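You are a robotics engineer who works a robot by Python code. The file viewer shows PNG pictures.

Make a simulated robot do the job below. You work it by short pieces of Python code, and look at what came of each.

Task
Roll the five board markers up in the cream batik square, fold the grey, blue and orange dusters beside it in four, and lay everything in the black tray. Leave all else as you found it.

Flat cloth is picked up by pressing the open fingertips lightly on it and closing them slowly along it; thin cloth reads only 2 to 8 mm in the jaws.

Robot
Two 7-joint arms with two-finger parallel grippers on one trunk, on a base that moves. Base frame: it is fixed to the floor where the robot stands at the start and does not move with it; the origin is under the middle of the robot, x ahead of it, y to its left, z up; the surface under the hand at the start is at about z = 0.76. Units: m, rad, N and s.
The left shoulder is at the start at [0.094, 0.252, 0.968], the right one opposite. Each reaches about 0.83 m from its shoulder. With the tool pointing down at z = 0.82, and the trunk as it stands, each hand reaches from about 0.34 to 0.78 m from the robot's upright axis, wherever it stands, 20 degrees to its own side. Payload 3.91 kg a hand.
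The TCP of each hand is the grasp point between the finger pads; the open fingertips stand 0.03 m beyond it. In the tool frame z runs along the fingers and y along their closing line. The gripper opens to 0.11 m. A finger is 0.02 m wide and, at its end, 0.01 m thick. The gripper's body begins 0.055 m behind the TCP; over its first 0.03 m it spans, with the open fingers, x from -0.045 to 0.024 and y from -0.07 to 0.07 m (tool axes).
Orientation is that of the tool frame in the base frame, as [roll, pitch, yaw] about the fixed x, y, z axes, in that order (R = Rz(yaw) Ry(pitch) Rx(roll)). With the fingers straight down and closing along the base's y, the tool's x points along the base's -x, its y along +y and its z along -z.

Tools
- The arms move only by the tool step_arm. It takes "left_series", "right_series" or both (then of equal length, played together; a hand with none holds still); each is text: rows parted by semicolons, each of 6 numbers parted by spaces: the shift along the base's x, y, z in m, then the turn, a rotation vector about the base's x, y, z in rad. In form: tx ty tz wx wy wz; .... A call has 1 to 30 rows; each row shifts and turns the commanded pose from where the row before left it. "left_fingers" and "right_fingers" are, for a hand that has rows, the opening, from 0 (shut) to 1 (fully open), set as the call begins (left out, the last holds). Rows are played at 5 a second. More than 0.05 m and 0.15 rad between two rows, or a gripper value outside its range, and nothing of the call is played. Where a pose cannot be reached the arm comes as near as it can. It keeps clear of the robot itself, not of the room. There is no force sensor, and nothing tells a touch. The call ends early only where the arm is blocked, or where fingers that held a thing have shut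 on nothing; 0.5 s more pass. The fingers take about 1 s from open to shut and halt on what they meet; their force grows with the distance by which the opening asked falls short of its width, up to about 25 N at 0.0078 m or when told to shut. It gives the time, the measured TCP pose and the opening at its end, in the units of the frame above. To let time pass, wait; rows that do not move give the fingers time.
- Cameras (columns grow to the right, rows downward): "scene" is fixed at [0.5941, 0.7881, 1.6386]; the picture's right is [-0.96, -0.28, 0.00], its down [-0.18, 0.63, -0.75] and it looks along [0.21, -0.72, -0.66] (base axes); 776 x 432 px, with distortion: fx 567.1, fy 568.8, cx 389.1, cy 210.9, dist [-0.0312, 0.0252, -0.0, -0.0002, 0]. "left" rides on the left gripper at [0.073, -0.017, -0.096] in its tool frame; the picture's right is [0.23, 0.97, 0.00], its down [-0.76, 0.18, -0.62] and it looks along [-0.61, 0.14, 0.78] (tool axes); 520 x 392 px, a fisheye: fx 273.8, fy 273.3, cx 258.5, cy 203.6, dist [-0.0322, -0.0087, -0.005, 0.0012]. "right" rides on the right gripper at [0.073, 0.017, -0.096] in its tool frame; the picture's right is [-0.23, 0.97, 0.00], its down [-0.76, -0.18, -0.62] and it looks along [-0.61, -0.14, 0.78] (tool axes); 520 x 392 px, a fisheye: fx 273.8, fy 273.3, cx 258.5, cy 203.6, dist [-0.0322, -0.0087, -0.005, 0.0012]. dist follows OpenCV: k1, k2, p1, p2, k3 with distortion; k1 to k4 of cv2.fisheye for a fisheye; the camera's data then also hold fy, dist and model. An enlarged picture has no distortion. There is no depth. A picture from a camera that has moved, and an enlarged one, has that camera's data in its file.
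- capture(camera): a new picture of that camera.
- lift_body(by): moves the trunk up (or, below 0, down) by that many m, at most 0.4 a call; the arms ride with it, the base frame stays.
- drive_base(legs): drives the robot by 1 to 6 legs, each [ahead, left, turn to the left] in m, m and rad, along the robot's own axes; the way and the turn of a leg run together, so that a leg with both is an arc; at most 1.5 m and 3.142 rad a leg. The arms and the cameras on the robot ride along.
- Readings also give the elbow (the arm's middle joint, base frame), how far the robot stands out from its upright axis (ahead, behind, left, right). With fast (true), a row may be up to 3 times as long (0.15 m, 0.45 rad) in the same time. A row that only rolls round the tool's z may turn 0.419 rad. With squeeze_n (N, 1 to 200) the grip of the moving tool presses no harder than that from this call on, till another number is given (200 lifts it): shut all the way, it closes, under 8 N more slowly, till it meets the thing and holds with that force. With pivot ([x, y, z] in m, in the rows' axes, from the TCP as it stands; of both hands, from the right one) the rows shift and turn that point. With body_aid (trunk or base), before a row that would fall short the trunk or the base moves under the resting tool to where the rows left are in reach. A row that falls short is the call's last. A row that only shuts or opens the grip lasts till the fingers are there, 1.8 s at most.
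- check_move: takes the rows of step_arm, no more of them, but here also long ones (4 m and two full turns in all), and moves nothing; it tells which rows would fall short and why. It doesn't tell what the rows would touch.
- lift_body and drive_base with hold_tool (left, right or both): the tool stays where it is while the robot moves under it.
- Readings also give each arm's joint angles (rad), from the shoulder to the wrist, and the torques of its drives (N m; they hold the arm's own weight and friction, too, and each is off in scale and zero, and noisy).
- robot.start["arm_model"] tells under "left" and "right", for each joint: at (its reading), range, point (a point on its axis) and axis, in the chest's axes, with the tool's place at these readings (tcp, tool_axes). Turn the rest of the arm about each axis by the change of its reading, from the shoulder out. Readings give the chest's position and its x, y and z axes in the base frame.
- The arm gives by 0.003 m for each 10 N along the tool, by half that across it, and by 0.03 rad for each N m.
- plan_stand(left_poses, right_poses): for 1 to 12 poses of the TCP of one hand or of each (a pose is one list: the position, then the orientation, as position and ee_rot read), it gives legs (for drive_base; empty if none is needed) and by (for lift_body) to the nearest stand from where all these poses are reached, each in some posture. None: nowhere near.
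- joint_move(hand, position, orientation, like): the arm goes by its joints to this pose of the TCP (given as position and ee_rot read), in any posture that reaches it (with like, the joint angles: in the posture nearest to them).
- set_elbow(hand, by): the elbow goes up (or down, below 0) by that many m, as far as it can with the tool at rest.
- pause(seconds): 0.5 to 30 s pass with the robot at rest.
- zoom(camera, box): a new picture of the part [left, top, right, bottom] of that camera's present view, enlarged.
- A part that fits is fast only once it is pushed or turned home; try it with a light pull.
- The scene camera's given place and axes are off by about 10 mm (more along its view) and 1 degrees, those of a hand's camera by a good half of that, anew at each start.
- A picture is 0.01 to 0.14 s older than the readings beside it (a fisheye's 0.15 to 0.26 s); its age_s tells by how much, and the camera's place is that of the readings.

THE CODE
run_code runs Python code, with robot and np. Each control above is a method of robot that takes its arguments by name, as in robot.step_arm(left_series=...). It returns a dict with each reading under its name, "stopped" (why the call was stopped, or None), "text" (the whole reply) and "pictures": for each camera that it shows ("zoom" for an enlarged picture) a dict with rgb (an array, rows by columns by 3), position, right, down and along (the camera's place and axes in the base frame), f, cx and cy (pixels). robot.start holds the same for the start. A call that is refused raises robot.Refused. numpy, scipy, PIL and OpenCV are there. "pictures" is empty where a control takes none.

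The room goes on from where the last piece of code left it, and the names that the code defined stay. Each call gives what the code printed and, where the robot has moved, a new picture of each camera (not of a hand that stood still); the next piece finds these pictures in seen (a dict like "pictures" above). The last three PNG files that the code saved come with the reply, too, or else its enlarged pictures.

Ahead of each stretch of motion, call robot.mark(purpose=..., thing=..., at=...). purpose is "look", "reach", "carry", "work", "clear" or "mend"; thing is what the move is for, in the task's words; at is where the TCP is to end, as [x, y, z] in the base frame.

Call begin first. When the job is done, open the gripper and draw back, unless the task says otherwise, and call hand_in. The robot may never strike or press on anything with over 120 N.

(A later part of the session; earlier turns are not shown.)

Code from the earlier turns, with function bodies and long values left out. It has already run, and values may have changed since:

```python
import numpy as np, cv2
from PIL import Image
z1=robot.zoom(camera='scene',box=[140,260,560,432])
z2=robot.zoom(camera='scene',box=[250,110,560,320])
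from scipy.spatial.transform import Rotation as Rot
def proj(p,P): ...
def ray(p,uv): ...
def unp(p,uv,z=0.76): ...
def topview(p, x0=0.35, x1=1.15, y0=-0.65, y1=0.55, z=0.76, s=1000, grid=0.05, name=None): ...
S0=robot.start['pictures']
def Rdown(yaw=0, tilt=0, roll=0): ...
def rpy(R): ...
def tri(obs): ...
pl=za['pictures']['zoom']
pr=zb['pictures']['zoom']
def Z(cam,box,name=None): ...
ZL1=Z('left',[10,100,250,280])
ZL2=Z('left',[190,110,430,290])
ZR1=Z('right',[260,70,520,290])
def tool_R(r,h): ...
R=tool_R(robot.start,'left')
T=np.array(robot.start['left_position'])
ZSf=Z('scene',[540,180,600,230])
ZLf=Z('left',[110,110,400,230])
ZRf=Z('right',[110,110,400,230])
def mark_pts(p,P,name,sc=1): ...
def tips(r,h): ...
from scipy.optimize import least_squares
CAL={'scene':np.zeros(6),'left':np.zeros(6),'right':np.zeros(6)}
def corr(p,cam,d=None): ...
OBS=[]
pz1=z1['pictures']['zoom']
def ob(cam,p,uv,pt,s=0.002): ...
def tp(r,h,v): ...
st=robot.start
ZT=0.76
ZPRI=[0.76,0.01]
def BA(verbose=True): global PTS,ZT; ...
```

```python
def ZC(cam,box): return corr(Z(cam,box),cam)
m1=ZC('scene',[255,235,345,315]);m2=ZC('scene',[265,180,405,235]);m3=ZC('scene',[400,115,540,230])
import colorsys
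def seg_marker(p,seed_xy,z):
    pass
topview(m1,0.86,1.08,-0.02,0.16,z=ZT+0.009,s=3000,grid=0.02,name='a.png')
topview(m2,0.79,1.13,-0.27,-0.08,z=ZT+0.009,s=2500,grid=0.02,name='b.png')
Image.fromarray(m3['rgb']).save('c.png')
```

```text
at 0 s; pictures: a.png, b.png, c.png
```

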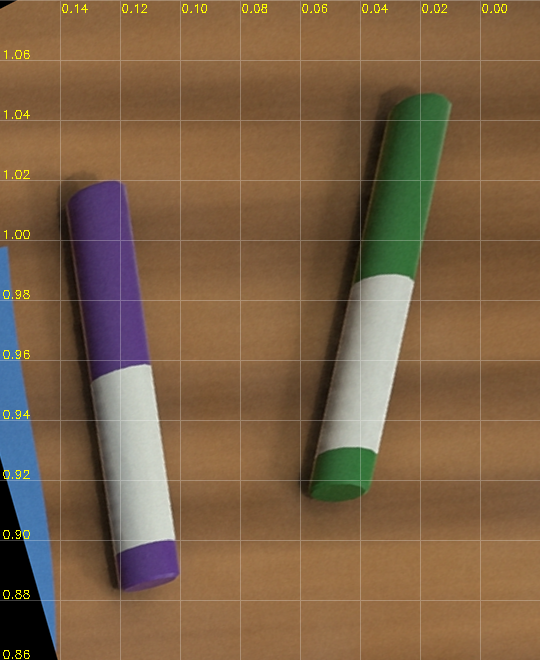

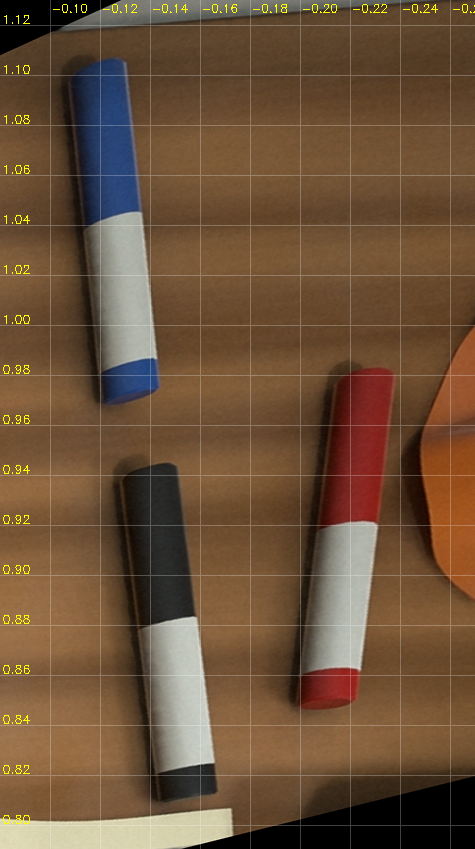

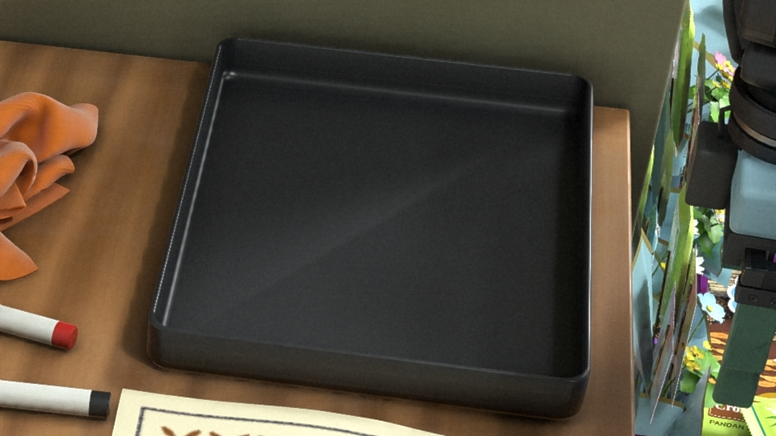

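```python
for h in (0.03,0.035,0.04):
    print(h,unp(m3,[(153,326),(586,379),(222,39),(591,77)],ZT+h).round(3)[:,:2].tolist())
print(unp(m3,[(152,364),(578,418),(350,390)],ZT).round(3))
print('wall',unp(m3,[(0,42),(205,62),(628,109)],ZT).round(3))
def rowtxt(rows): return '; '.join(' '.join('%.5f'%v for v in r) for r in rows)
ST=robot.start
def chk(h,P,R,cur=None):
    cur=cur or ST
    p0=np.array(cur[h+'_position']);R0=tool_R(cur,h)
    row=np.r_[np.array(P)-p0,Rot.from_matrix(R@R0.T).as_rotvec()]
    return robot.check_move(**{h+'_series':rowtxt([row])})['text']
rad=np.radians
for x in (0.24,0.27,0.30,0.33):
    print(x,'L',chk('left',[x,0.0,0.787],Rdown(-np.pi/2))[:230])
    print(x,'R',chk('right',[x,-0.21,0.787],Rdown(np.pi/2))[:230])
for x in (0.72,0.75,0.78,0.81):
  for t in (0,20,30,40):
    print(x,t,chk('right',[x,-0.2,0.789],Rdown(0,rad(t)))[:110])
```

```text
0.03 [[0.798, -0.211], [0.532, -0.236], [0.826, -0.546], [0.558, -0.572]]
0.035 [[0.796, -0.205], [0.533, -0.23], [0.825, -0.538], [0.559, -0.564]]
0.04 [[0.795, -0.2], [0.533, -0.224], [0.824, -0.53], [0.559, -0.557]]
[[ 0.797 -0.21   0.757]
 [ 0.532 -0.234  0.757]
 [ 0.672 -0.22   0.757]]
wall [[ 0.996 -0.54   0.757]
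 [ 0.84  -0.557  0.757]
 [ 0.527 -0.585  0.757]]
0.24 L left hand would fall short: row 1 (row 1: the arm would meet the robot's body; short by 0.071 m and 0.419 rad; the last pose is in reach with the trunk moved by 0.05 m; with body_aid the robot looks for a place from which the rows
0.24 R right hand would fall short: row 1 (row 1: joint 4 at its end (1 is at the shoulder); short by 0.113 m and 0.716 rad; the last pose is in reach with the trunk moved by 0.2 m; with body_aid the robot looks for a place from which th
0.27 L every row is in reach
0.27 R right hand would fall short: row 1 (row 1: joint 4 at its end (1 is at the shoulder); short by 0.085 m and 0.593 rad; the last pose is in reach with the trunk moved by 0.2 m; with body_aid the robot looks for a place from which th
0.3 L every row is in reach
0.3 R right hand would fall short: row 1 (row 1: joint 4 at its end (1 is at the shoulder); short by 0.055 m and 0.419 rad; the last pose is in reach with the trunk moved by 0.15 m; with body_aid the robot looks for a place from which t
0.33 L every row is in reach
0.33 R right hand would fall short: row 1 (row 1: joint 4 at its end (1 is at the shoulder); short by 0.022 m and 0.175 rad; the last pose is in reach with the trunk moved by 0.1 m; with body_aid the robot looks for a place from which th
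0.72 0 every row is in reach
0.72 20 every row is in reach
0.72 30 every row is in reach
0.72 40 every row is in reach
0.75 0 right hand would fall short: row 1 (row 1: the arm is stretched; short by 0.016 m and 0.0 rad; the last pose i
0.75 20 every row is in reach
0.75 30 every row is in reach
0.75 40 every row is in reach
0.78 0 right hand would fall short: row 1 (row 1: the arm is stretched; short by 0.048 m and 0.0 rad; no clear postur
0.78 20 every row is in reach
0.78 30 every row is in reach
0.78 40 every row is in reach
0.81 0 right hand would fall short: row 1 (row 1: the arm is stretched; short by 0.079 m and 0.0 rad; no clear postur
0.81 20 right hand would fall short: row 1 (row 1: the arm is stretched; short by 0.012 m and 0.017 rad; the last pose
0.81 30 every row is in reach
0.81 40 every row is in reach
at 0 s; pictures: scene
```

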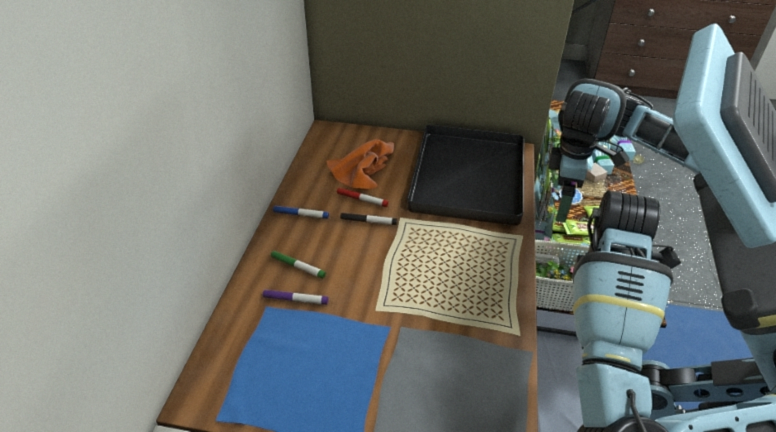

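```python
def ps(l=None,r=None):
    kw={}
    if l: kw['left_poses']=[list(map(float,list(p)+rpy(R))) for p,R in l]
    if r: kw['right_poses']=[list(map(float,list(p)+rpy(R))) for p,R in r]
    o=robot.plan_stand(**kw);return o['legs'],o['by']
for yc in (0.0,0.075,0.15,0.225,0.3,0.45):
    for x in (0.88,0.93,0.96,1.0):
        print(yc,x,ps([((x,yc+0.2,0.787),Rdown())],[((x,yc-0.2,0.787),Rdown())]))
print('back',ps([((-0.1,0.2,0.95),Rdown())],[((-0.1,-0.2,0.95),Rdown())]))
```

```text
0.0 0.88 ([[0.225, 0.15, 0.0]], -0.1)
0.0 0.93 (None, None)
0.0 0.96 (None, None)
0.0 1.0 (None, None)
0.075 0.88 ([[0.225, 0.15, 0.0]], -0.1)
0.075 0.93 ([[0.225, 0.15, 0.0]], -0.1)
0.075 0.96 (None, None)
0.075 1.0 (None, None)
0.15 0.88 ([[0.225, 0.15, 0.0]], -0.1)
0.15 0.93 ([[0.225, 0.15, 0.0]], -0.1)
0.15 0.96 (None, None)
0.15 1.0 (None, None)
0.225 0.88 ([[0.225, 0.15, 0.0]], -0.1)
0.225 0.93 ([[0.225, 0.15, 0.0]], -0.1)
0.225 0.96 (None, None)
0.225 1.0 (None, None)
0.3 0.88 ([[0.225, 0.15, 0.0]], -0.1)
0.3 0.93 (None, None)
0.3 0.96 (None, None)
0.3 1.0 (None, None)
0.45 0.88 (None, None)
0.45 0.93 (None, None)
0.45 0.96 (None, None)
0.45 1.0 (None, None)
back ([], -0.1)
at 0 s; pictures: scene
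```

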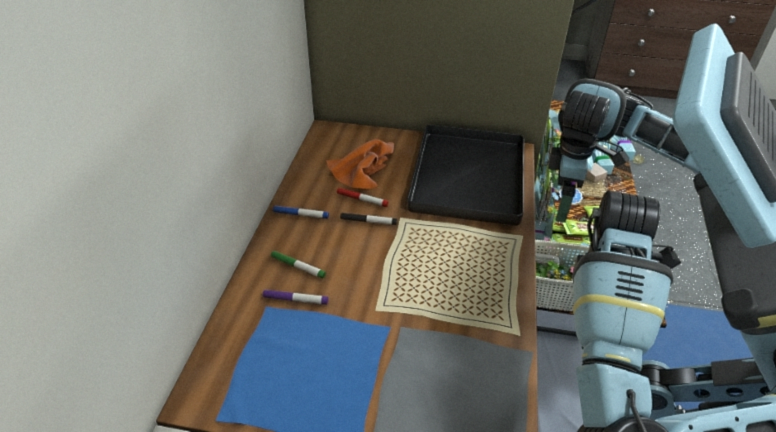

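```python
for yc in (0.45,0.6,0.8,-0.3,-0.5):
    for x in (0.70,0.78,0.85):
        print(yc,x,ps([((x,yc+0.2,0.95),Rdown())],[((x,yc-0.2,0.95),Rdown())]))
for x in (-1.0,-1.3,-1.6): print(x,ps([((x,0.2,0.95),Rdown(np.pi))]))
zf=ZC('left',[140,20,330,150])
topview(corr(pl,'left'),-0.3,1.0,-0.8,1.0,z=0.0,s=500,grid=0.1,name='a.png')
topview(corr(pr,'right'),-0.3,1.0,-0.8,1.0,z=0.0,s=500,grid=0.1,name='b.png')
Image.fromarray(zf['rgb']).save('c.png')
```

```text
0.45 0.7 ([[0.225, 0.15, 0.0]], 0.1)
0.45 0.78 ([[0.225, 0.15, 0.0]], 0.1)
0.45 0.85 (None, None)
0.6 0.7 ([[0.225, 0.15, 0.0], [0.0, 0.0, 0.262]], 0.1)
0.6 0.78 (None, None)
0.6 0.85 (None, None)
0.8 0.7 (None, None)
0.8 0.78 (None, None)
0.8 0.85 (None, None)
-0.3 0.7 ([[0.15, -0.225, 0.0]], 0.0)
-0.3 0.78 ([[0.15, -0.225, 0.0]], 0.1)
-0.3 0.85 (None, None)
-0.5 0.7 ([[0.15, -0.225, 0.0]], 0.1)
-0.5 0.78 (None, None)
-0.5 0.85 (None, None)
-1.0 ([[-0.6, 0.0, 0.0]], 0.1)
-1.3 ([[-0.9, 0.0, 0.0]], 0.1)
-1.6 ([[-1.2, -0.075, 0.0]], 0.1)
at 0 s; pictures: scene, a.png, b.png, c.png
```

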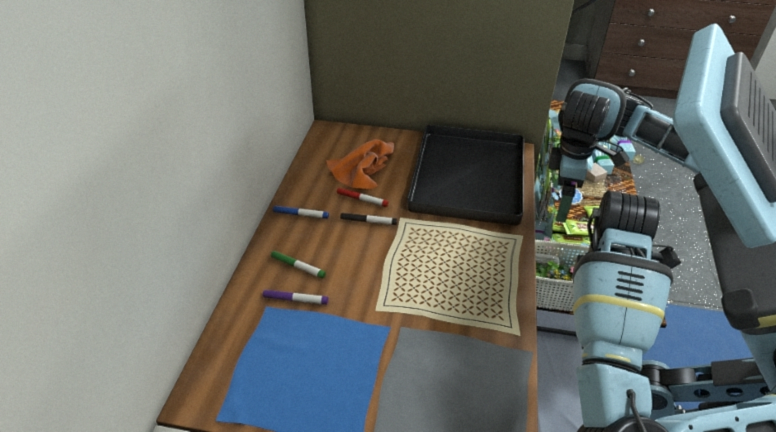

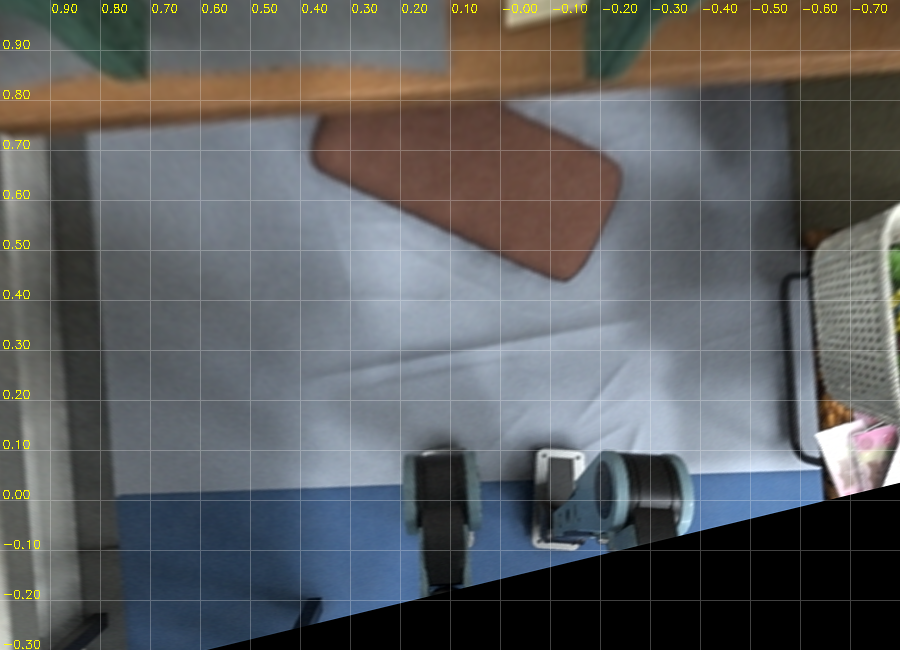

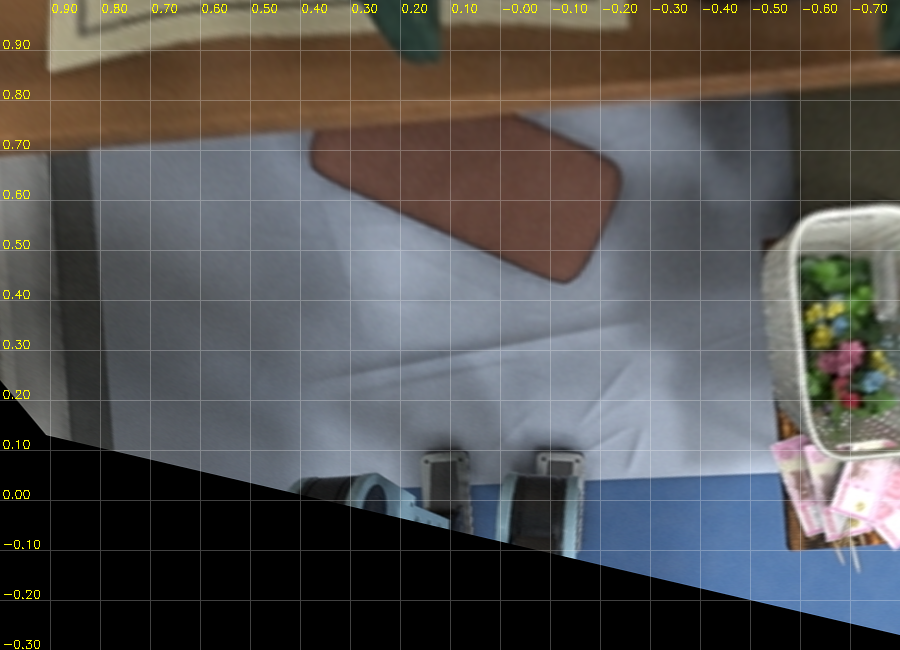

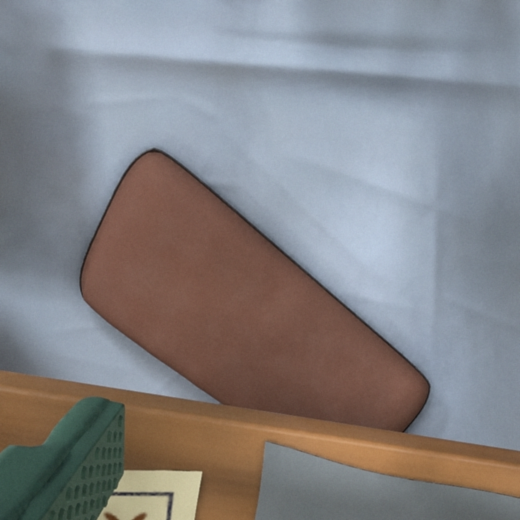

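```python
a=ZC('right',[440,200,520,330]);b=ZC('left',[380,120,520,340])
r_=ray(corr(ZR1,'right'),(498,428))[0];o=corr(ZR1,'right')['position']
P=np.array([o+r_*t for t in np.arange(0.7,1.8,0.1)]);print(P.round(2))
mark_pts(b,P,'b.png',2);Image.fromarray(a['rgb']).save('a.png')
c=ZC('scene',[60,300,300,432]);Image.fromarray(c['rgb']).save('c.png')
```

```text
[[0.74 0.38 0.78]
 [0.79 0.46 0.74]
 [0.84 0.54 0.71]
 [0.89 0.62 0.68]
 [0.94 0.7  0.65]
 [0.99 0.78 0.61]
 [1.04 0.86 0.58]
 [1.09 0.94 0.55]
 [1.14 1.02 0.51]
 [1.19 1.1  0.48]
 [1.24 1.19 0.45]]
at 0 s; pictures: b.png, a.png, c.png
```

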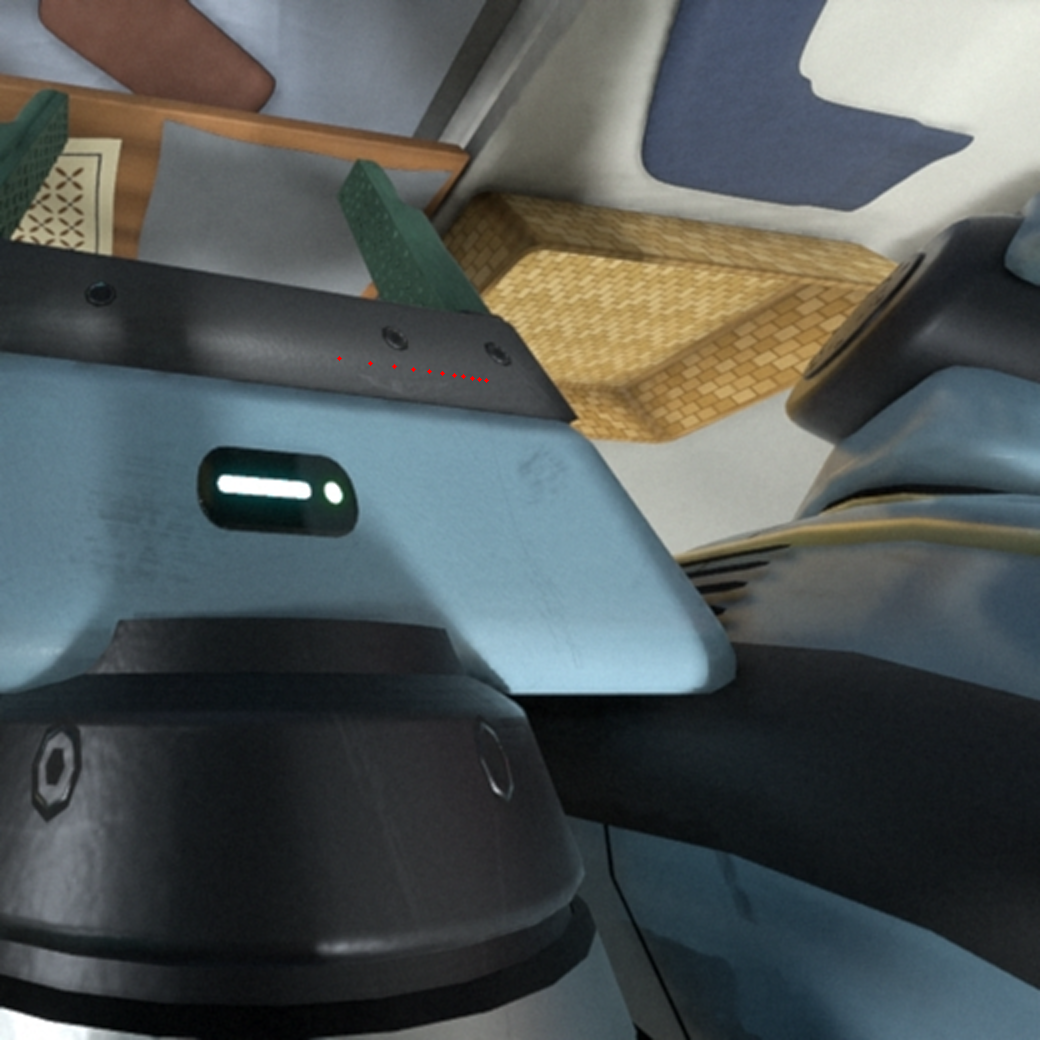

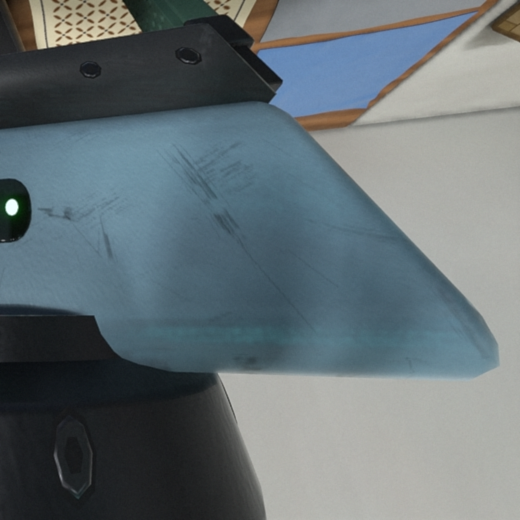

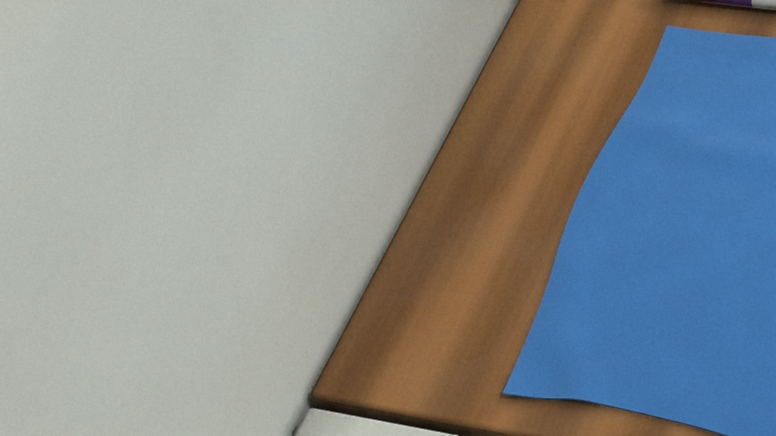

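```python
from scipy.spatial.transform import Slerp
from scipy.interpolate import CubicSpline, PchipInterpolator
CMD={};LOG=[]
def sync(r,hands=('left','right')):
    global ST
    ST=r
    for h in hands: CMD[h]=(np.array(r[h+'_position']),tool_R(r,h))
def show(r):
    for h in('left','right'):
        e=(np.array(r[h+'_position'])-CMD[h][0])*1000
        print(h,r[h+'_position'],'err',e.round(1),'rot',np.round(np.degrees(Rot.from_matrix(tool_R(r,h)@CMD[h][1].T).as_rotvec()),1),'w',r[h+'_width'],'elb',r[h+'_elbow'],'\n   q',r[h+'_joint angles'],'tq',r[h+'_joint torques'])
    print('t',r['time_s'],'stopped',r['stopped'],'base',r.get('robot x, y, heading'),'chest',r.get('chest position'))
def prof(n,acc=0.3):
    t=np.linspace(0,1,401);v=np.minimum(1,np.minimum(t,1-t)/acc);v=np.sin(v*np.pi/2)
    s=np.cumsum(v);s=(s-s[0])/(s[-1]-s[0]);return np.interp(np.arange(1,n+1)/n,t,s)
def dense(keys,rnd=0.04):
    # keys: list of (pos,R); corners rounded; returns dense pos, rotation list
    P=[np.array(k[0],float) for k in keys];Rs=Rot.from_matrix([k[1] for k in keys])
    seg=[max(np.linalg.norm(P[i+1]-P[i]),(Rs[i+1]*Rs[i].inv()).magnitude()*0.3,1e-4) for i in range(len(P)-1)]
    u=np.r_[0,np.cumsum(seg)];N=600;uu=np.linspace(0,u[-1],N)
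    pos=np.stack([np.interp(uu,u,[p[i] for p in P]) for i in range(3)],1)
    q=Slerp(u,Rs)(np.clip(uu,0,u[-1])).as_quat()
    for i in range(1,N):
        if q[i]@q[i-1]<0: q[i]*=-1
    k=int(min(rnd/(u[-1]/N),N//3))
    if k>1 and len(P)>2:
        w=np.hanning(2*k+1);w/=w.sum()
        def sm(a):
            e=np.r_[2*a[0]-a[k:0:-1],a,2*a[-1]-a[-2:-k-2:-1]]
            return np.stack([np.convolve(e[:,i],w,'valid') for i in range(a.shape[1])],1)
        pos=sm(pos);q=sm(q)
    return pos,Rot.from_quat(q),u[-1]
def path(h,keys,v=0.2,n=None,rnd=0.04,acc=0.25,start=None):
    pos,Rs,L=dense([start or CMD[h]]+list(keys),rnd)
    if n is None: n=max(2,int(np.ceil(L/(v*0.2)/(1-0.727*acc))))
    s=prof(n,acc)*(len(pos)-1);idx=np.arange(len(pos))
    RR=Slerp(idx,Rs)(np.clip(s,0,idx[-1])).as_matrix()
    return [(np.array([np.interp(a,idx,pos[:,i]) for i in range(3)]),R) for a,R in zip(s,RR)]
def torows(h,poses,start=None):
    p,R=start or CMD[h];rows=[]
    for p1,R1 in poses:
        rows.append(np.r_[p1-p,Rot.from_matrix(R1@R.T).as_rotvec()]);p,R=p1,R1
    return rows
def pad(L,Rr):
    if L and Rr:
        n=max(len(L),len(Rr));L=L+[L[-1]]*(n-len(L));Rr=Rr+[Rr[-1]]*(n-len(Rr))
    return L,Rr
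def check(L=None,R=None):
    L,R=pad(L,R);kw={}
    for h,ps_ in(('left',L),('right',R)):
        if ps_:
            if len(ps_)>30: ps_=[ps_[i] for i in np.linspace(0,len(ps_)-1,30).astype(int)]
            kw[h+'_series']=rowtxt(torows(h,ps_))
    t=robot.check_move(**kw)['text'];return t
def go(L=None,R=None,lw=None,rw=None,quiet=False,**extra):
    global ST
    L,R=pad(L,R);n=len(L or R)
    for i in range(0,n,30):
        kw=dict(extra)
        for h,ps_,w in(('left',L,lw),('right',R,rw)):
            if ps_:
                kw[h+'_series']=rowtxt(torows(h,ps_[i:i+30]))
                if w is not None: kw[h+'_fingers']=float(np.clip(w/0.11,0,1))
        r=robot.step_arm(**kw);ST=r;LOG.append(r)
        for h,ps_ in(('left',L),('right',R)):
            if ps_: CMD[h]=ps_[i:i+30][-1]
        if r['stopped']:
            print('STOPPED',r['text']);show(r);sync(r);raise RuntimeError('stopped')
    if not quiet: show(r)
    return r
def hold(h,n=1): return [CMD[h]]*n
def mk(purpose,thing,at): robot.mark(purpose=purpose,thing=thing,at=[float(a) for a in at])
MK={'black':((0.877,-0.1475),6.6),'red':((0.9155,-0.2185),-7.0),'blue':((1.038,-0.1257),5.5),'green':((0.981,0.0335),-11.9),'purple':((0.952,0.1193),7.7)}
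mk('reach','black board marker',[0.877,-0.1475,0.79])
r=robot.drive_base(legs=[[0.222,0.072,0.073]]);print(r['text']);sync(r)
```

```text
time_s: 2.0
left_position: [0.6157, 0.251, 0.9362]
left_ee_rot: [3.135, 0.0, -3.055]
left_width: 0.11
left_joint angles: [2.244, 0.581, -1.061, 2.098, 1.866, -2.012, 1.595]
left_joint torques: [9.08, 0.29, 6.45, -3.68, 0.11, 0.08, -0.2]
left_elbow: [0.5691, 0.522, 0.9891]
right_position: [0.6892, -0.0793, 0.907]
right_ee_rot: [-3.135, 0.007, -3.058]
right_width: 0.11
right_joint angles: [2.145, 0.733, -1.054, 2.033, 1.724, -2.016, 1.312]
right_joint torques: [13.81, -0.72, 9.3, -2.12, 0.25, 0.04, -0.33]
right_elbow: [0.6112, -0.345, 0.9619]
trunk travel left (down, up): [-0.227, 0.287]
robot x, y, heading: [0.2198, 0.0822, 0.082]
stands out: [0.5, 0.32, 0.48, 0.53]
chest position: [0.2951, 0.0864, 0.9807]
chest axes: [[0.7911, 0.0632, -0.6084], [-0.0797, 0.9968, -0.0001], [0.6064, 0.0485, 0.7937]]
at 2 s; pictures: scene, right, left
```

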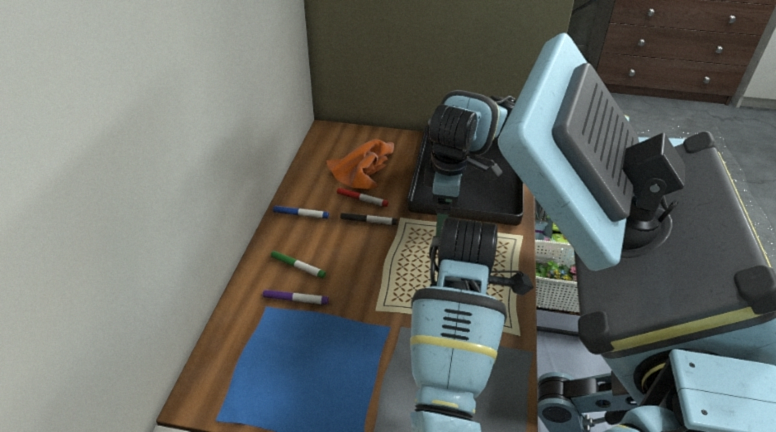

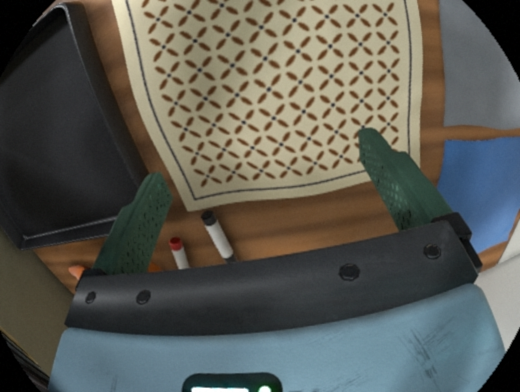

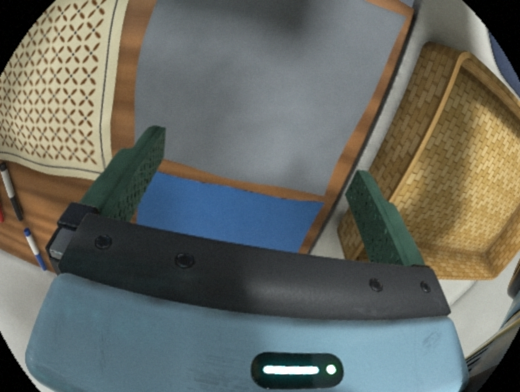

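```python
S1=dict(seen);ST1=ST
ZS_b=z1['pictures']['zoom']
R1a=Z('right',[100,0,440,230]);L1a=Z('left',[0,0,160,190]);L1b=Z('left',[120,0,420,230])
def rect(p,x0,x1,y0,y1,s,z): return topview(p,x0,x1,y0,y1,z=z,s=s,grid=0)
def match(cam,p,ref,pts,tag,sig,half=0.018,srch=0.008,s=2000,minsc=0.8,refcam='scene',addref=True):
    n=0;res=[]
    for i,(x,y) in enumerate(pts):
        z=ZT+0.002
        q=proj(corr(p,cam),[[x,y,z]])[0];H,W=p['rgb'].shape[:2]
        if not(15<q[0]<W-15 and 15<q[1]<H-15): continue
        a=cv2.cvtColor(rect(corr(ref,refcam),x-half,x+half,y-half,y+half,s,z),cv2.COLOR_RGB2GRAY)
        b=cv2.cvtColor(rect(corr(p,cam),x-half-srch,x+half+srch,y-half-srch,y+half+srch,s,z),cv2.COLOR_RGB2GRAY)
        a=cv2.GaussianBlur(a,(0,0),1.5);b=cv2.GaussianBlur(b,(0,0),1.5)
        m=cv2.matchTemplate(b,a,cv2.TM_CCOEFF_NORMED);_,sc,_,loc=cv2.minMaxLoc(m)
        if sc<minsc: continue
        dx=-(loc[1]/s-srch);dy=-(loc[0]/s-srch);res.append((dx,dy))
        name='%s%d'%(tag,i)
        if name not in REFD:
            REFD.add(name);ob(refcam,ref,proj(corr(ref,refcam),[[x,y,z]])[0],name,0.001)
        ob(cam,p,proj(corr(p,cam),[[x+dx,y+dy,z]])[0],name,sig);n+=1
    print(cam,n,'mean',np.mean(res,0).round(4) if n else None,'sd',np.std(res,0).round(4) if n else None)
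REFD=set()
GP=[(x,y) for x in (0.55,0.62,0.70,0.77) for y in (-0.155,-0.085,-0.015,0.06)]
match('right',R1a,ZS_b,GP,'p',0.003)
match('left',L1a,ZS_b,GP,'p',0.003)
BA(False)
topview(corr(R1a,'right'),0.5,1.0,-0.3,0.25,z=ZT+0.002,s=1400,name='a.png')
topview(corr(L1b,'left'),0.42,0.85,0.05,0.5,z=ZT+0.002,s=1400,name='b.png')
```

```text
right 14 mean [ 0.0004 -0.0037] sd [0.0003 0.0004]
left 13 mean [-0.0009  0.0001] sd [0.0013 0.0012]
{'scene': array([ 0.0071, -0.0013, -0.0114,  0.0061,  0.0211,  0.004 ]), 'left': array([ 0.0002,  0.0031, -0.004 , -0.0021, -0.0116, -0.0125]), 'right': array([ 0.0004,  0.0023,  0.0017,  0.0066, -0.008 ,  0.0034])} ZT 0.7564 +- 0.002
{'bNL': array([0.5036, 0.0835]), 'bNR': array([ 0.5233, -0.1994]), 'biNL': array([0.5212, 0.0685]), 'biNR': array([ 0.5377, -0.1827]), 'gFR': array([0.7306, 0.1255]), 'gNL': array([0.4654, 0.3622]), 'gNR': array([0.4774, 0.1154]), 'p0': array([ 0.55  , -0.1572]), 'p1': array([ 0.5503, -0.087 ]), 'p10': array([ 0.7004, -0.0184]), 'p11': array([0.7006, 0.0567]), 'p12': array([ 0.77  , -0.1594]), 'p13': array([ 0.7702, -0.0892]), 'p14': array([ 0.7704, -0.0191]), 'p2': array([ 0.5506, -0.017 ]), 'p3': array([0.5509, 0.0581]), 'p4': array([ 0.62 , -0.158]), 'p5': array([ 0.6202, -0.0877]), 'p6': array([ 0.6205, -0.0176]), 'p7': array([0.6207, 0.0573]), 'p8': array([ 0.7   , -0.1587]), 'p9': array([ 0.7001, -0.0886]), 'uFL': array([0.9828, 0.3967]), 'uNR': array([0.7502, 0.1294])}
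at 2 s; pictures: a.png, b.png
```

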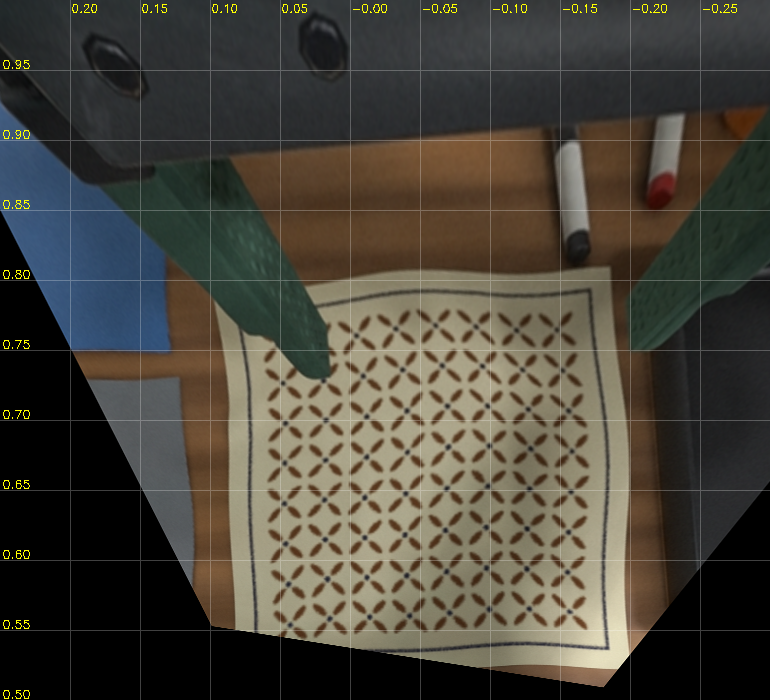

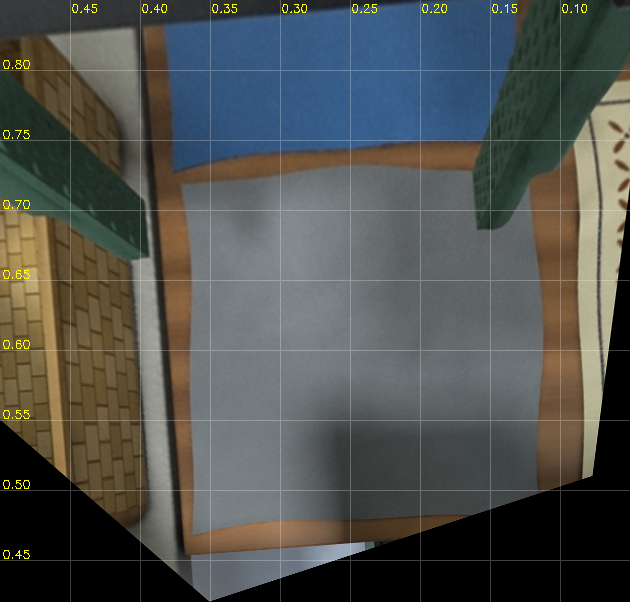

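```python
def find_marker(p,c0,ang0,z=None,s=2500):
    # white band of a marker in a rectified view -> centre and direction
    z=ZT+0.008 if z is None else z
    x0,x1,y0,y1=c0[0]-0.08,c0[0]+0.08,c0[1]-0.03,c0[1]+0.03
    im=rect(p,x0,x1,y0,y1,s,z);hsv=cv2.cvtColor(cv2.GaussianBlur(im,(0,0),1),cv2.COLOR_RGB2HSV)
    m=((hsv[...,1]<60)&(hsv[...,2]>75)).astype(np.uint8)
    n,lab,st_,ce=cv2.connectedComponentsWithStats(m);k=1+np.argmax(st_[1:,4]);v,u=np.nonzero(lab==k)
    X=np.c_[x1-v/s,y1-u/s];c=X.mean(0)
    xs=np.linspace(c[0]-0.02,c[0]+0.02,15);ys=[(X[abs(X[:,0]-x)<0.0008,1].min()+X[abs(X[:,0]-x)<0.0008,1].max())/2 for x in xs]
    a=np.polyfit(xs,ys,1);d=np.array([1,a[0]]);d/=np.linalg.norm(d)
    return np.array([c[0],np.polyval(a,c[0])]),np.degrees(np.arctan(a[0])),d
m1=ZC('scene',[255,235,345,315]);m2=ZC('scene',[265,180,405,235])
for k in MK:
    c,a,d=find_marker(m1 if k in('green','purple') else m2,*MK[k]);cc=c+d*0.0245
    print(k,c.round(4),round(a,1),cc.round(4),MK[k]);MK[k]=(cc,(a+MK[k][1])/2)
c,a=MK['black'];Rg=Rdown(rad(a))
Rp=path('right',[((c[0],c[1],ZT+0.03+0.035),Rg)],v=0.2)
Lp=path('left',[((0.60,0.42,0.88),Rdown(rad(-40)))],n=len(Rp))
print(len(Rp),check(Lp,Rp))
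mk('reach','black board marker',[c[0],c[1],ZT+0.032])
r=go(Lp,Rp,lw=0.05,rw=0.045)
```

```text
black [ 0.8533 -0.1581] 6.4 [ 0.8776 -0.1554] ((0.877, -0.1475), 6.6)
red [ 0.8923 -0.2246] -7.8 [ 0.9165 -0.2279] ((0.9155, -0.2185), -7.0)
blue [ 1.0186 -0.1365] 5.3 [ 1.043  -0.1343] ((1.038, -0.1257), 5.5)
green [0.9605 0.0309] -12.8 [0.9844 0.0254] ((0.981, 0.0335), -11.9)
purple [0.9295 0.1094] 7.4 [0.9538 0.1126] ((0.952, 0.1193), 7.7)
7 every row is in reach
left [0.5996, 0.4201, 0.8803] err [-0.4  0.1  0.3] rot [-0.1 -0.3  0.1] w 0.0499 elb [0.41, 0.651, 0.988] 
   q [2.297, 1.211, -1.297, 2.239, 1.805, -1.815, 0.286] tq [5.9, -0.07, 7.1, -3.64, -0.12, 0.02, -0.05]
right [0.8777, -0.1555, 0.8222] err [ 0.1 -0.1  0.8] rot [-0.1 -0.1 -0.1] w 0.0447 elb [0.623, -0.3259, 0.972] 
   q [2.22, 0.675, -1.428, 1.288, 1.527, -1.703, 0.576] tq [17.56, -0.49, 10.14, -0.87, 0.14, 0.14, -0.27]
t 3.9 stopped None base [0.2203, 0.0823, 0.082] chest [0.2954, 0.0865, 0.9813]
at 4 s; pictures: scene, right, left, 129_zoom.png, 130_zoom.png
```

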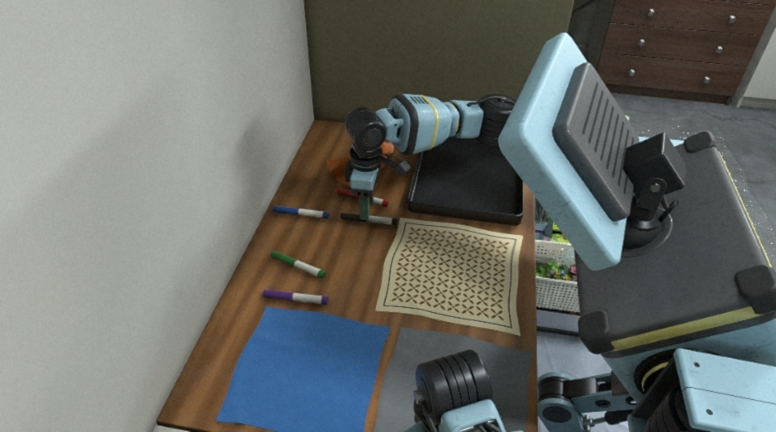

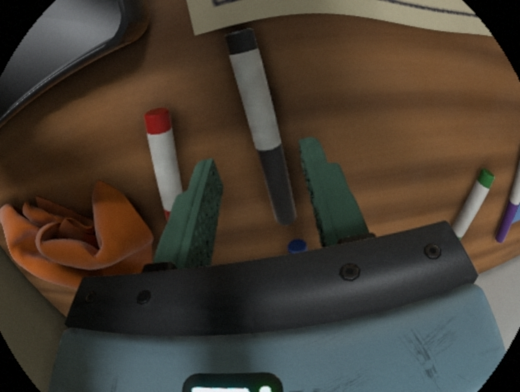

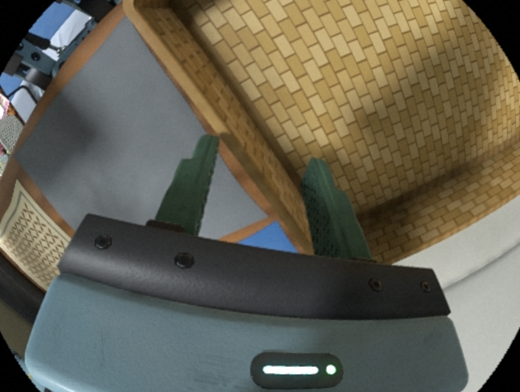

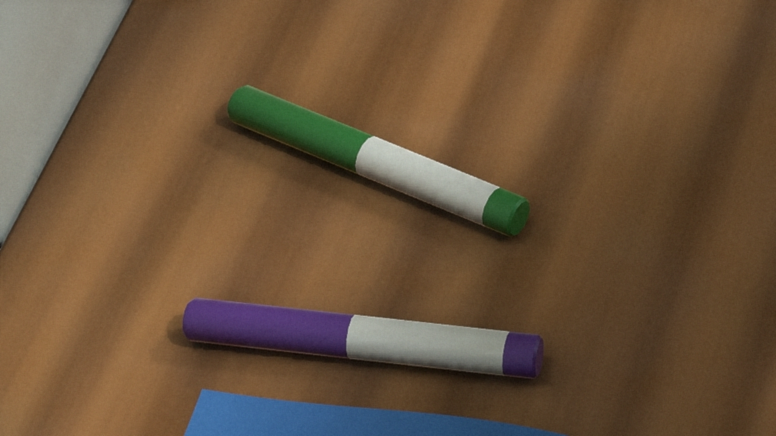

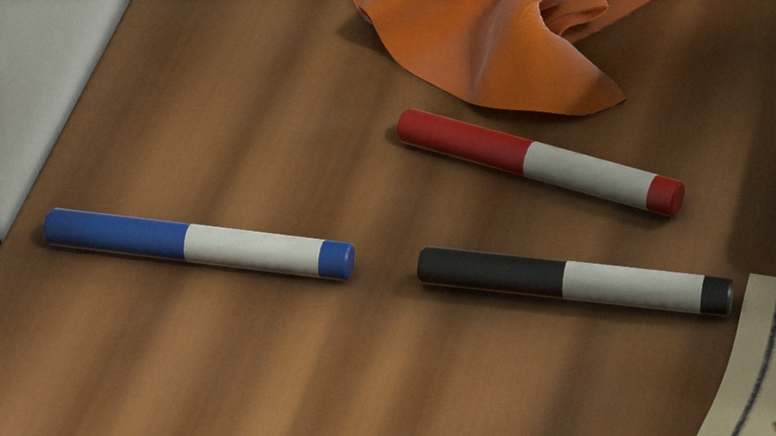

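```python
S2=dict(seen);ST2=ST
print('basket rim corner',tri([(corr(S1['left'],'left'),(463,56)),(corr(S2['left'],'left'),(131,4))]))
print('rim pts at z .80', unp(corr(S2['left'],'left'),[(135,20),(220,130),(305,245)],0.80).round(3), unp(corr(S1['left'],'left'),[(460,65),(425,140),(388,208)],0.80).round(3))
for z in (0.72,0.75,0.78,0.80,0.82):
    print(z,unp(corr(S2['left'],'left'),[(220,130)],z).round(3),unp(corr(S1['left'],'left'),[(425,140)],z).round(3))
R2a=Z('right',[130,0,370,260])
pr2=corr(R2a,'right')
print(find_marker(pr2,*MK['black']),find_marker(m2,*MK['black']))
topview(pr2,0.78,1.0,-0.26,-0.08,z=ZT+0.008,s=3000,grid=0.02,name='a.png')
topview(m2,0.78,1.0,-0.26,-0.08,z=ZT+0.008,s=3000,grid=0.02,name='b.png')
ZS2=Z('scene',[335,170,405,235]);mark_pts(corr(ZS2,'scene'),tips(ST,'right'),'c.png')
```

```text
basket rim corner (array([0.4825, 0.397 , 0.8304]), [0.0012, 0.0012])
rim pts at z .80 [[0.484 0.382 0.8  ]
 [0.589 0.391 0.8  ]
 [0.729 0.403 0.8  ]] [[0.487 0.423 0.8  ]
 [0.585 0.427 0.8  ]
 [0.682 0.437 0.8  ]]
0.72 [[0.614 0.363 0.72 ]] [[0.598 0.495 0.72 ]]
0.75 [[0.604 0.374 0.75 ]] [[0.593 0.469 0.75 ]]
0.78 [[0.595 0.384 0.78 ]] [[0.588 0.444 0.78 ]]
0.8 [[0.589 0.391 0.8  ]] [[0.585 0.427 0.8  ]]
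0.82 [[0.582 0.398 0.82 ]] [[0.581 0.41  0.82 ]]
(array([ 0.85264661, -0.15316234]), np.float64(6.206525424423604), array([0.99413866, 0.10811258])) (array([ 0.85328137, -0.15816234]), np.float64(6.659135533523081), array([0.99325361, 0.11596236]))
at 4 s; pictures: a.png, b.png, c.png
```

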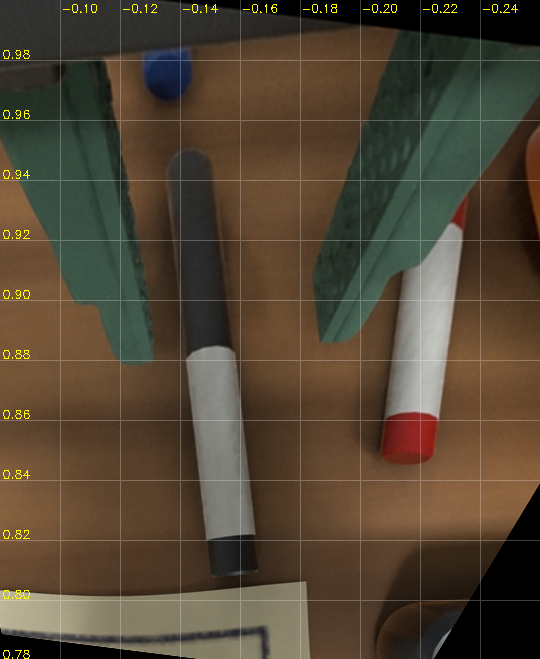

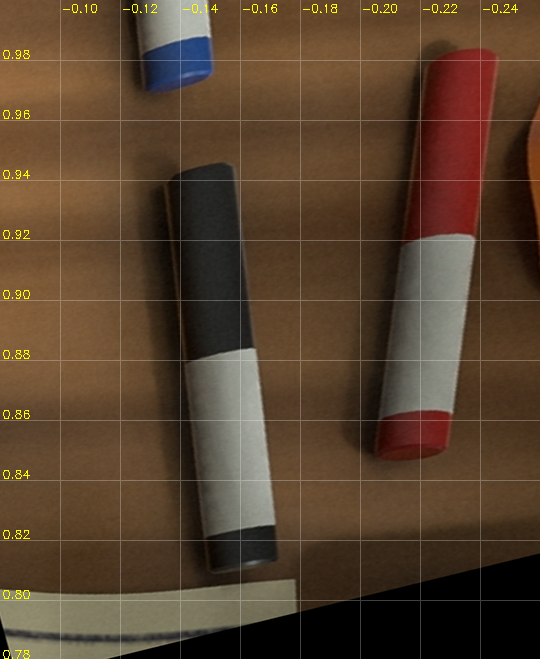

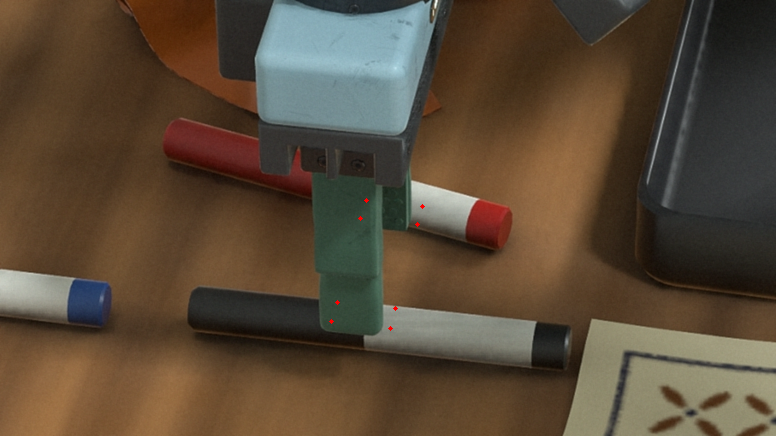

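```python
c,a,d=find_marker(pr2,*MK['black']);cc=c+d*0.0245;Rg=Rdown(rad(6.3));print(cc)
r=go(R=path('right',[((cc[0],cc[1],ZT+0.033),Rg)],n=4))
R3a=Z('right',[130,0,370,260]);R3=robot.capture(camera='right')['pictures']['right']
def table_z(pa,pb,cam,pts,zs=np.arange(0.745,0.772,0.0005),half=0.02,s=1500):
    out=[]
    for x,y in pts:
        sc=[]
        for z in zs:
            A=[cv2.cvtColor(rect(corr(p,cam),x-half,x+half,y-half,y+half,s,z),cv2.COLOR_RGB2GRAY).astype(np.float32) for p in(pa,pb)]
            A=[cv2.GaussianBlur(a,(0,0),1.2)-cv2.GaussianBlur(a,(0,0),8) for a in A]
            sc.append((A[0]*A[1]).sum()/np.sqrt((A[0]**2).sum()*(A[1]**2).sum()+1e-9))
        out.append((x,y,round(zs[int(np.argmax(sc))],4),round(float(max(sc)),2)))
    return out
print(table_z(S2['right'],R3,'right',[(0.80,-0.05),(0.80,-0.08),(0.80,-0.02),(0.83,0.13),(0.86,-0.22),(0.87,-0.05),(0.85,-0.08),(0.9,-0.27)]))
```

```text
[ 0.87700301 -0.15051358]
left [0.599, 0.4203, 0.8808] err [-1.   0.3  0.8] rot [-0.  -0.4  0.2] w 0.0499 elb [0.4111, 0.6499, 0.9879] 
   q [2.297, 1.21, -1.297, 2.239, 1.805, -1.817, 0.29] tq [6.4, -0.33, 6.56, -3.89, -0.19, 0.06, -0.11]
right [0.8766, -0.1509, 0.7946] err [-0.4 -0.4  5.2] rot [-0.3 -0.4  0.1] w 0.0447 elb [0.623, -0.3261, 0.9579] 
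   q [2.169, 0.675, -1.431, 1.304, 1.496, -1.658, 0.59] tq [12.62, -1.92, 7.07, -1.36, 0.35, 0.37, -0.38]
t 4.9 stopped None base [0.2203, 0.0823, 0.082] chest [0.2946, 0.0867, 0.9812]
[(0.8, -0.05, np.float64(0.747), 0.98), (0.8, -0.08, np.float64(0.772), 0.96), (0.8, -0.02, np.float64(0.745), 0.96), (0.83, 0.13, np.float64(0.745), 0.0), (0.86, -0.22, np.float64(0.772), 0.93), (0.87, -0.05, np.float64(0.7515), 0.93), (0.85, -0.08, np.float64(0.7635), 0.96), (0.9, -0.27, np.float64(0.772), 0.95)]
at 5 s; pictures: scene, right, 137_zoom.png
```

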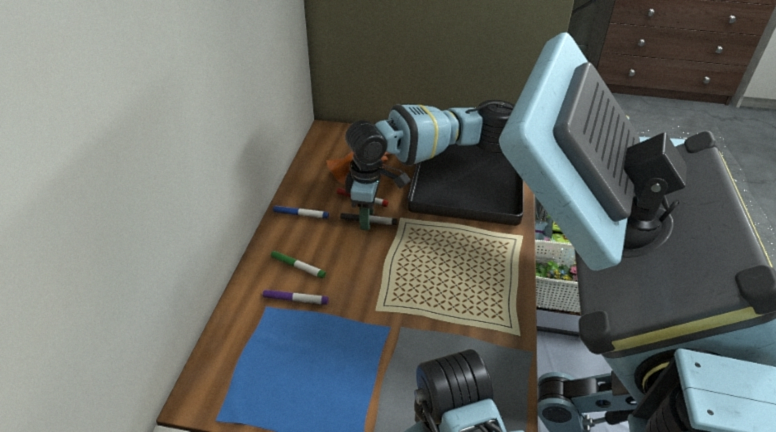

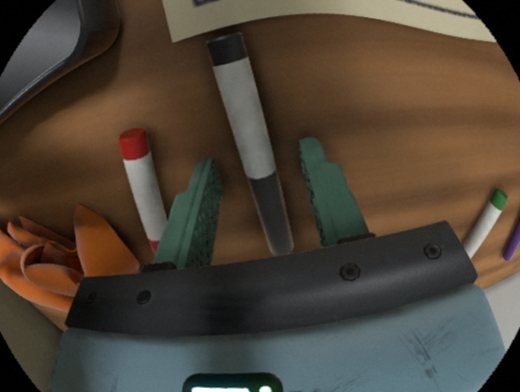

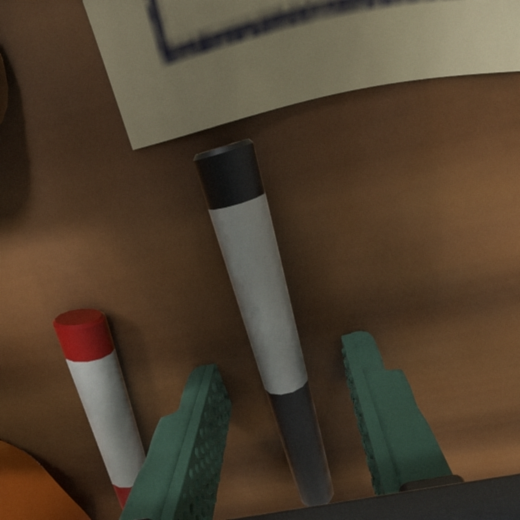

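```python
ZC0=0.7946  # TCP z at table contact, tool vertical (right arm, stretched)
p,R=CMD['right']
r=go(R=[(np.array([p[0],p[1],ZC0+0.002]),R)]*5,rw=0.0,squeeze_n=12)
U=np.array([np.cos(rad(4)),np.sin(rad(4)),0]);V=np.array([-U[1],U[0],0]);EZ=np.array([0,0,1.])
C0=np.array([0.637,-0.045,0])
tgt=C0+0.0155*U;Rpl=Rdown(rad(94))
if 0.011<r['right_width']<0.02:
    mk('carry','black board marker',tgt+EZ*(ZC0+0.005))
    p,R=CMD['right']
    Rp=path('right',[(p+EZ*0.05,R),(tgt+EZ*(ZC0+0.06),Rpl),(tgt+EZ*(ZC0+0.016),Rpl)],v=0.2)
    t=check(R=Rp);print(len(Rp),t)
    if 'every row' in t: r=go(R=Rp)
```

```text
left [0.5996, 0.42, 0.8806] err [-0.4  0.   0.6] rot [-0.1 -0.3  0.2] w 0.0499 elb [0.4111, 0.6499, 0.9879] 
   q [2.297, 1.21, -1.297, 2.239, 1.805, -1.817, 0.29] tq [5.94, -0.03, 6.77, -4.15, -0.07, 0.07, -0.1]
right [0.8772, -0.1504, 0.7969] err [0.2 0.1 0.3] rot [ 0.1 -0.1  0.1] w 0.0166 elb [0.624, -0.3251, 0.9591] 
   q [2.173, 0.674, -1.426, 1.3, 1.501, -1.667, 0.588] tq [18.05, -0.6, 10.16, -0.74, 0.23, 0.09, -0.29]
t 6.4 stopped None base [0.2203, 0.0824, 0.082] chest [0.2956, 0.0865, 0.9812]
17 every row is in reach
left [0.5995, 0.42, 0.8806] err [-0.5  0.   0.6] rot [-0.1 -0.3  0.2] w 0.0499 elb [0.411, 0.6498, 0.987] 
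   q [2.299, 1.21, -1.297, 2.239, 1.806, -1.819, 0.29] tq [6.32, 0.27, 6.98, -4.11, -0.06, 0.04, -0.11]
right [0.6525, -0.044, 0.8112] err [ 0.  -0.1  0.6] rot [-0.1 -0.2  0.2] w 0.0148 elb [0.6109, -0.346, 0.956] 
   q [2.154, 0.747, -1.381, 2.201, 1.611, -1.717, -0.112] tq [13.28, -1.23, 9.57, -1.48, 0.16, 0.07, -0.26]
t 10.2 stopped None base [0.2203, 0.0824, 0.082] chest [0.2957, 0.0865, 0.9807]
at 10 s; pictures: scene, right
```

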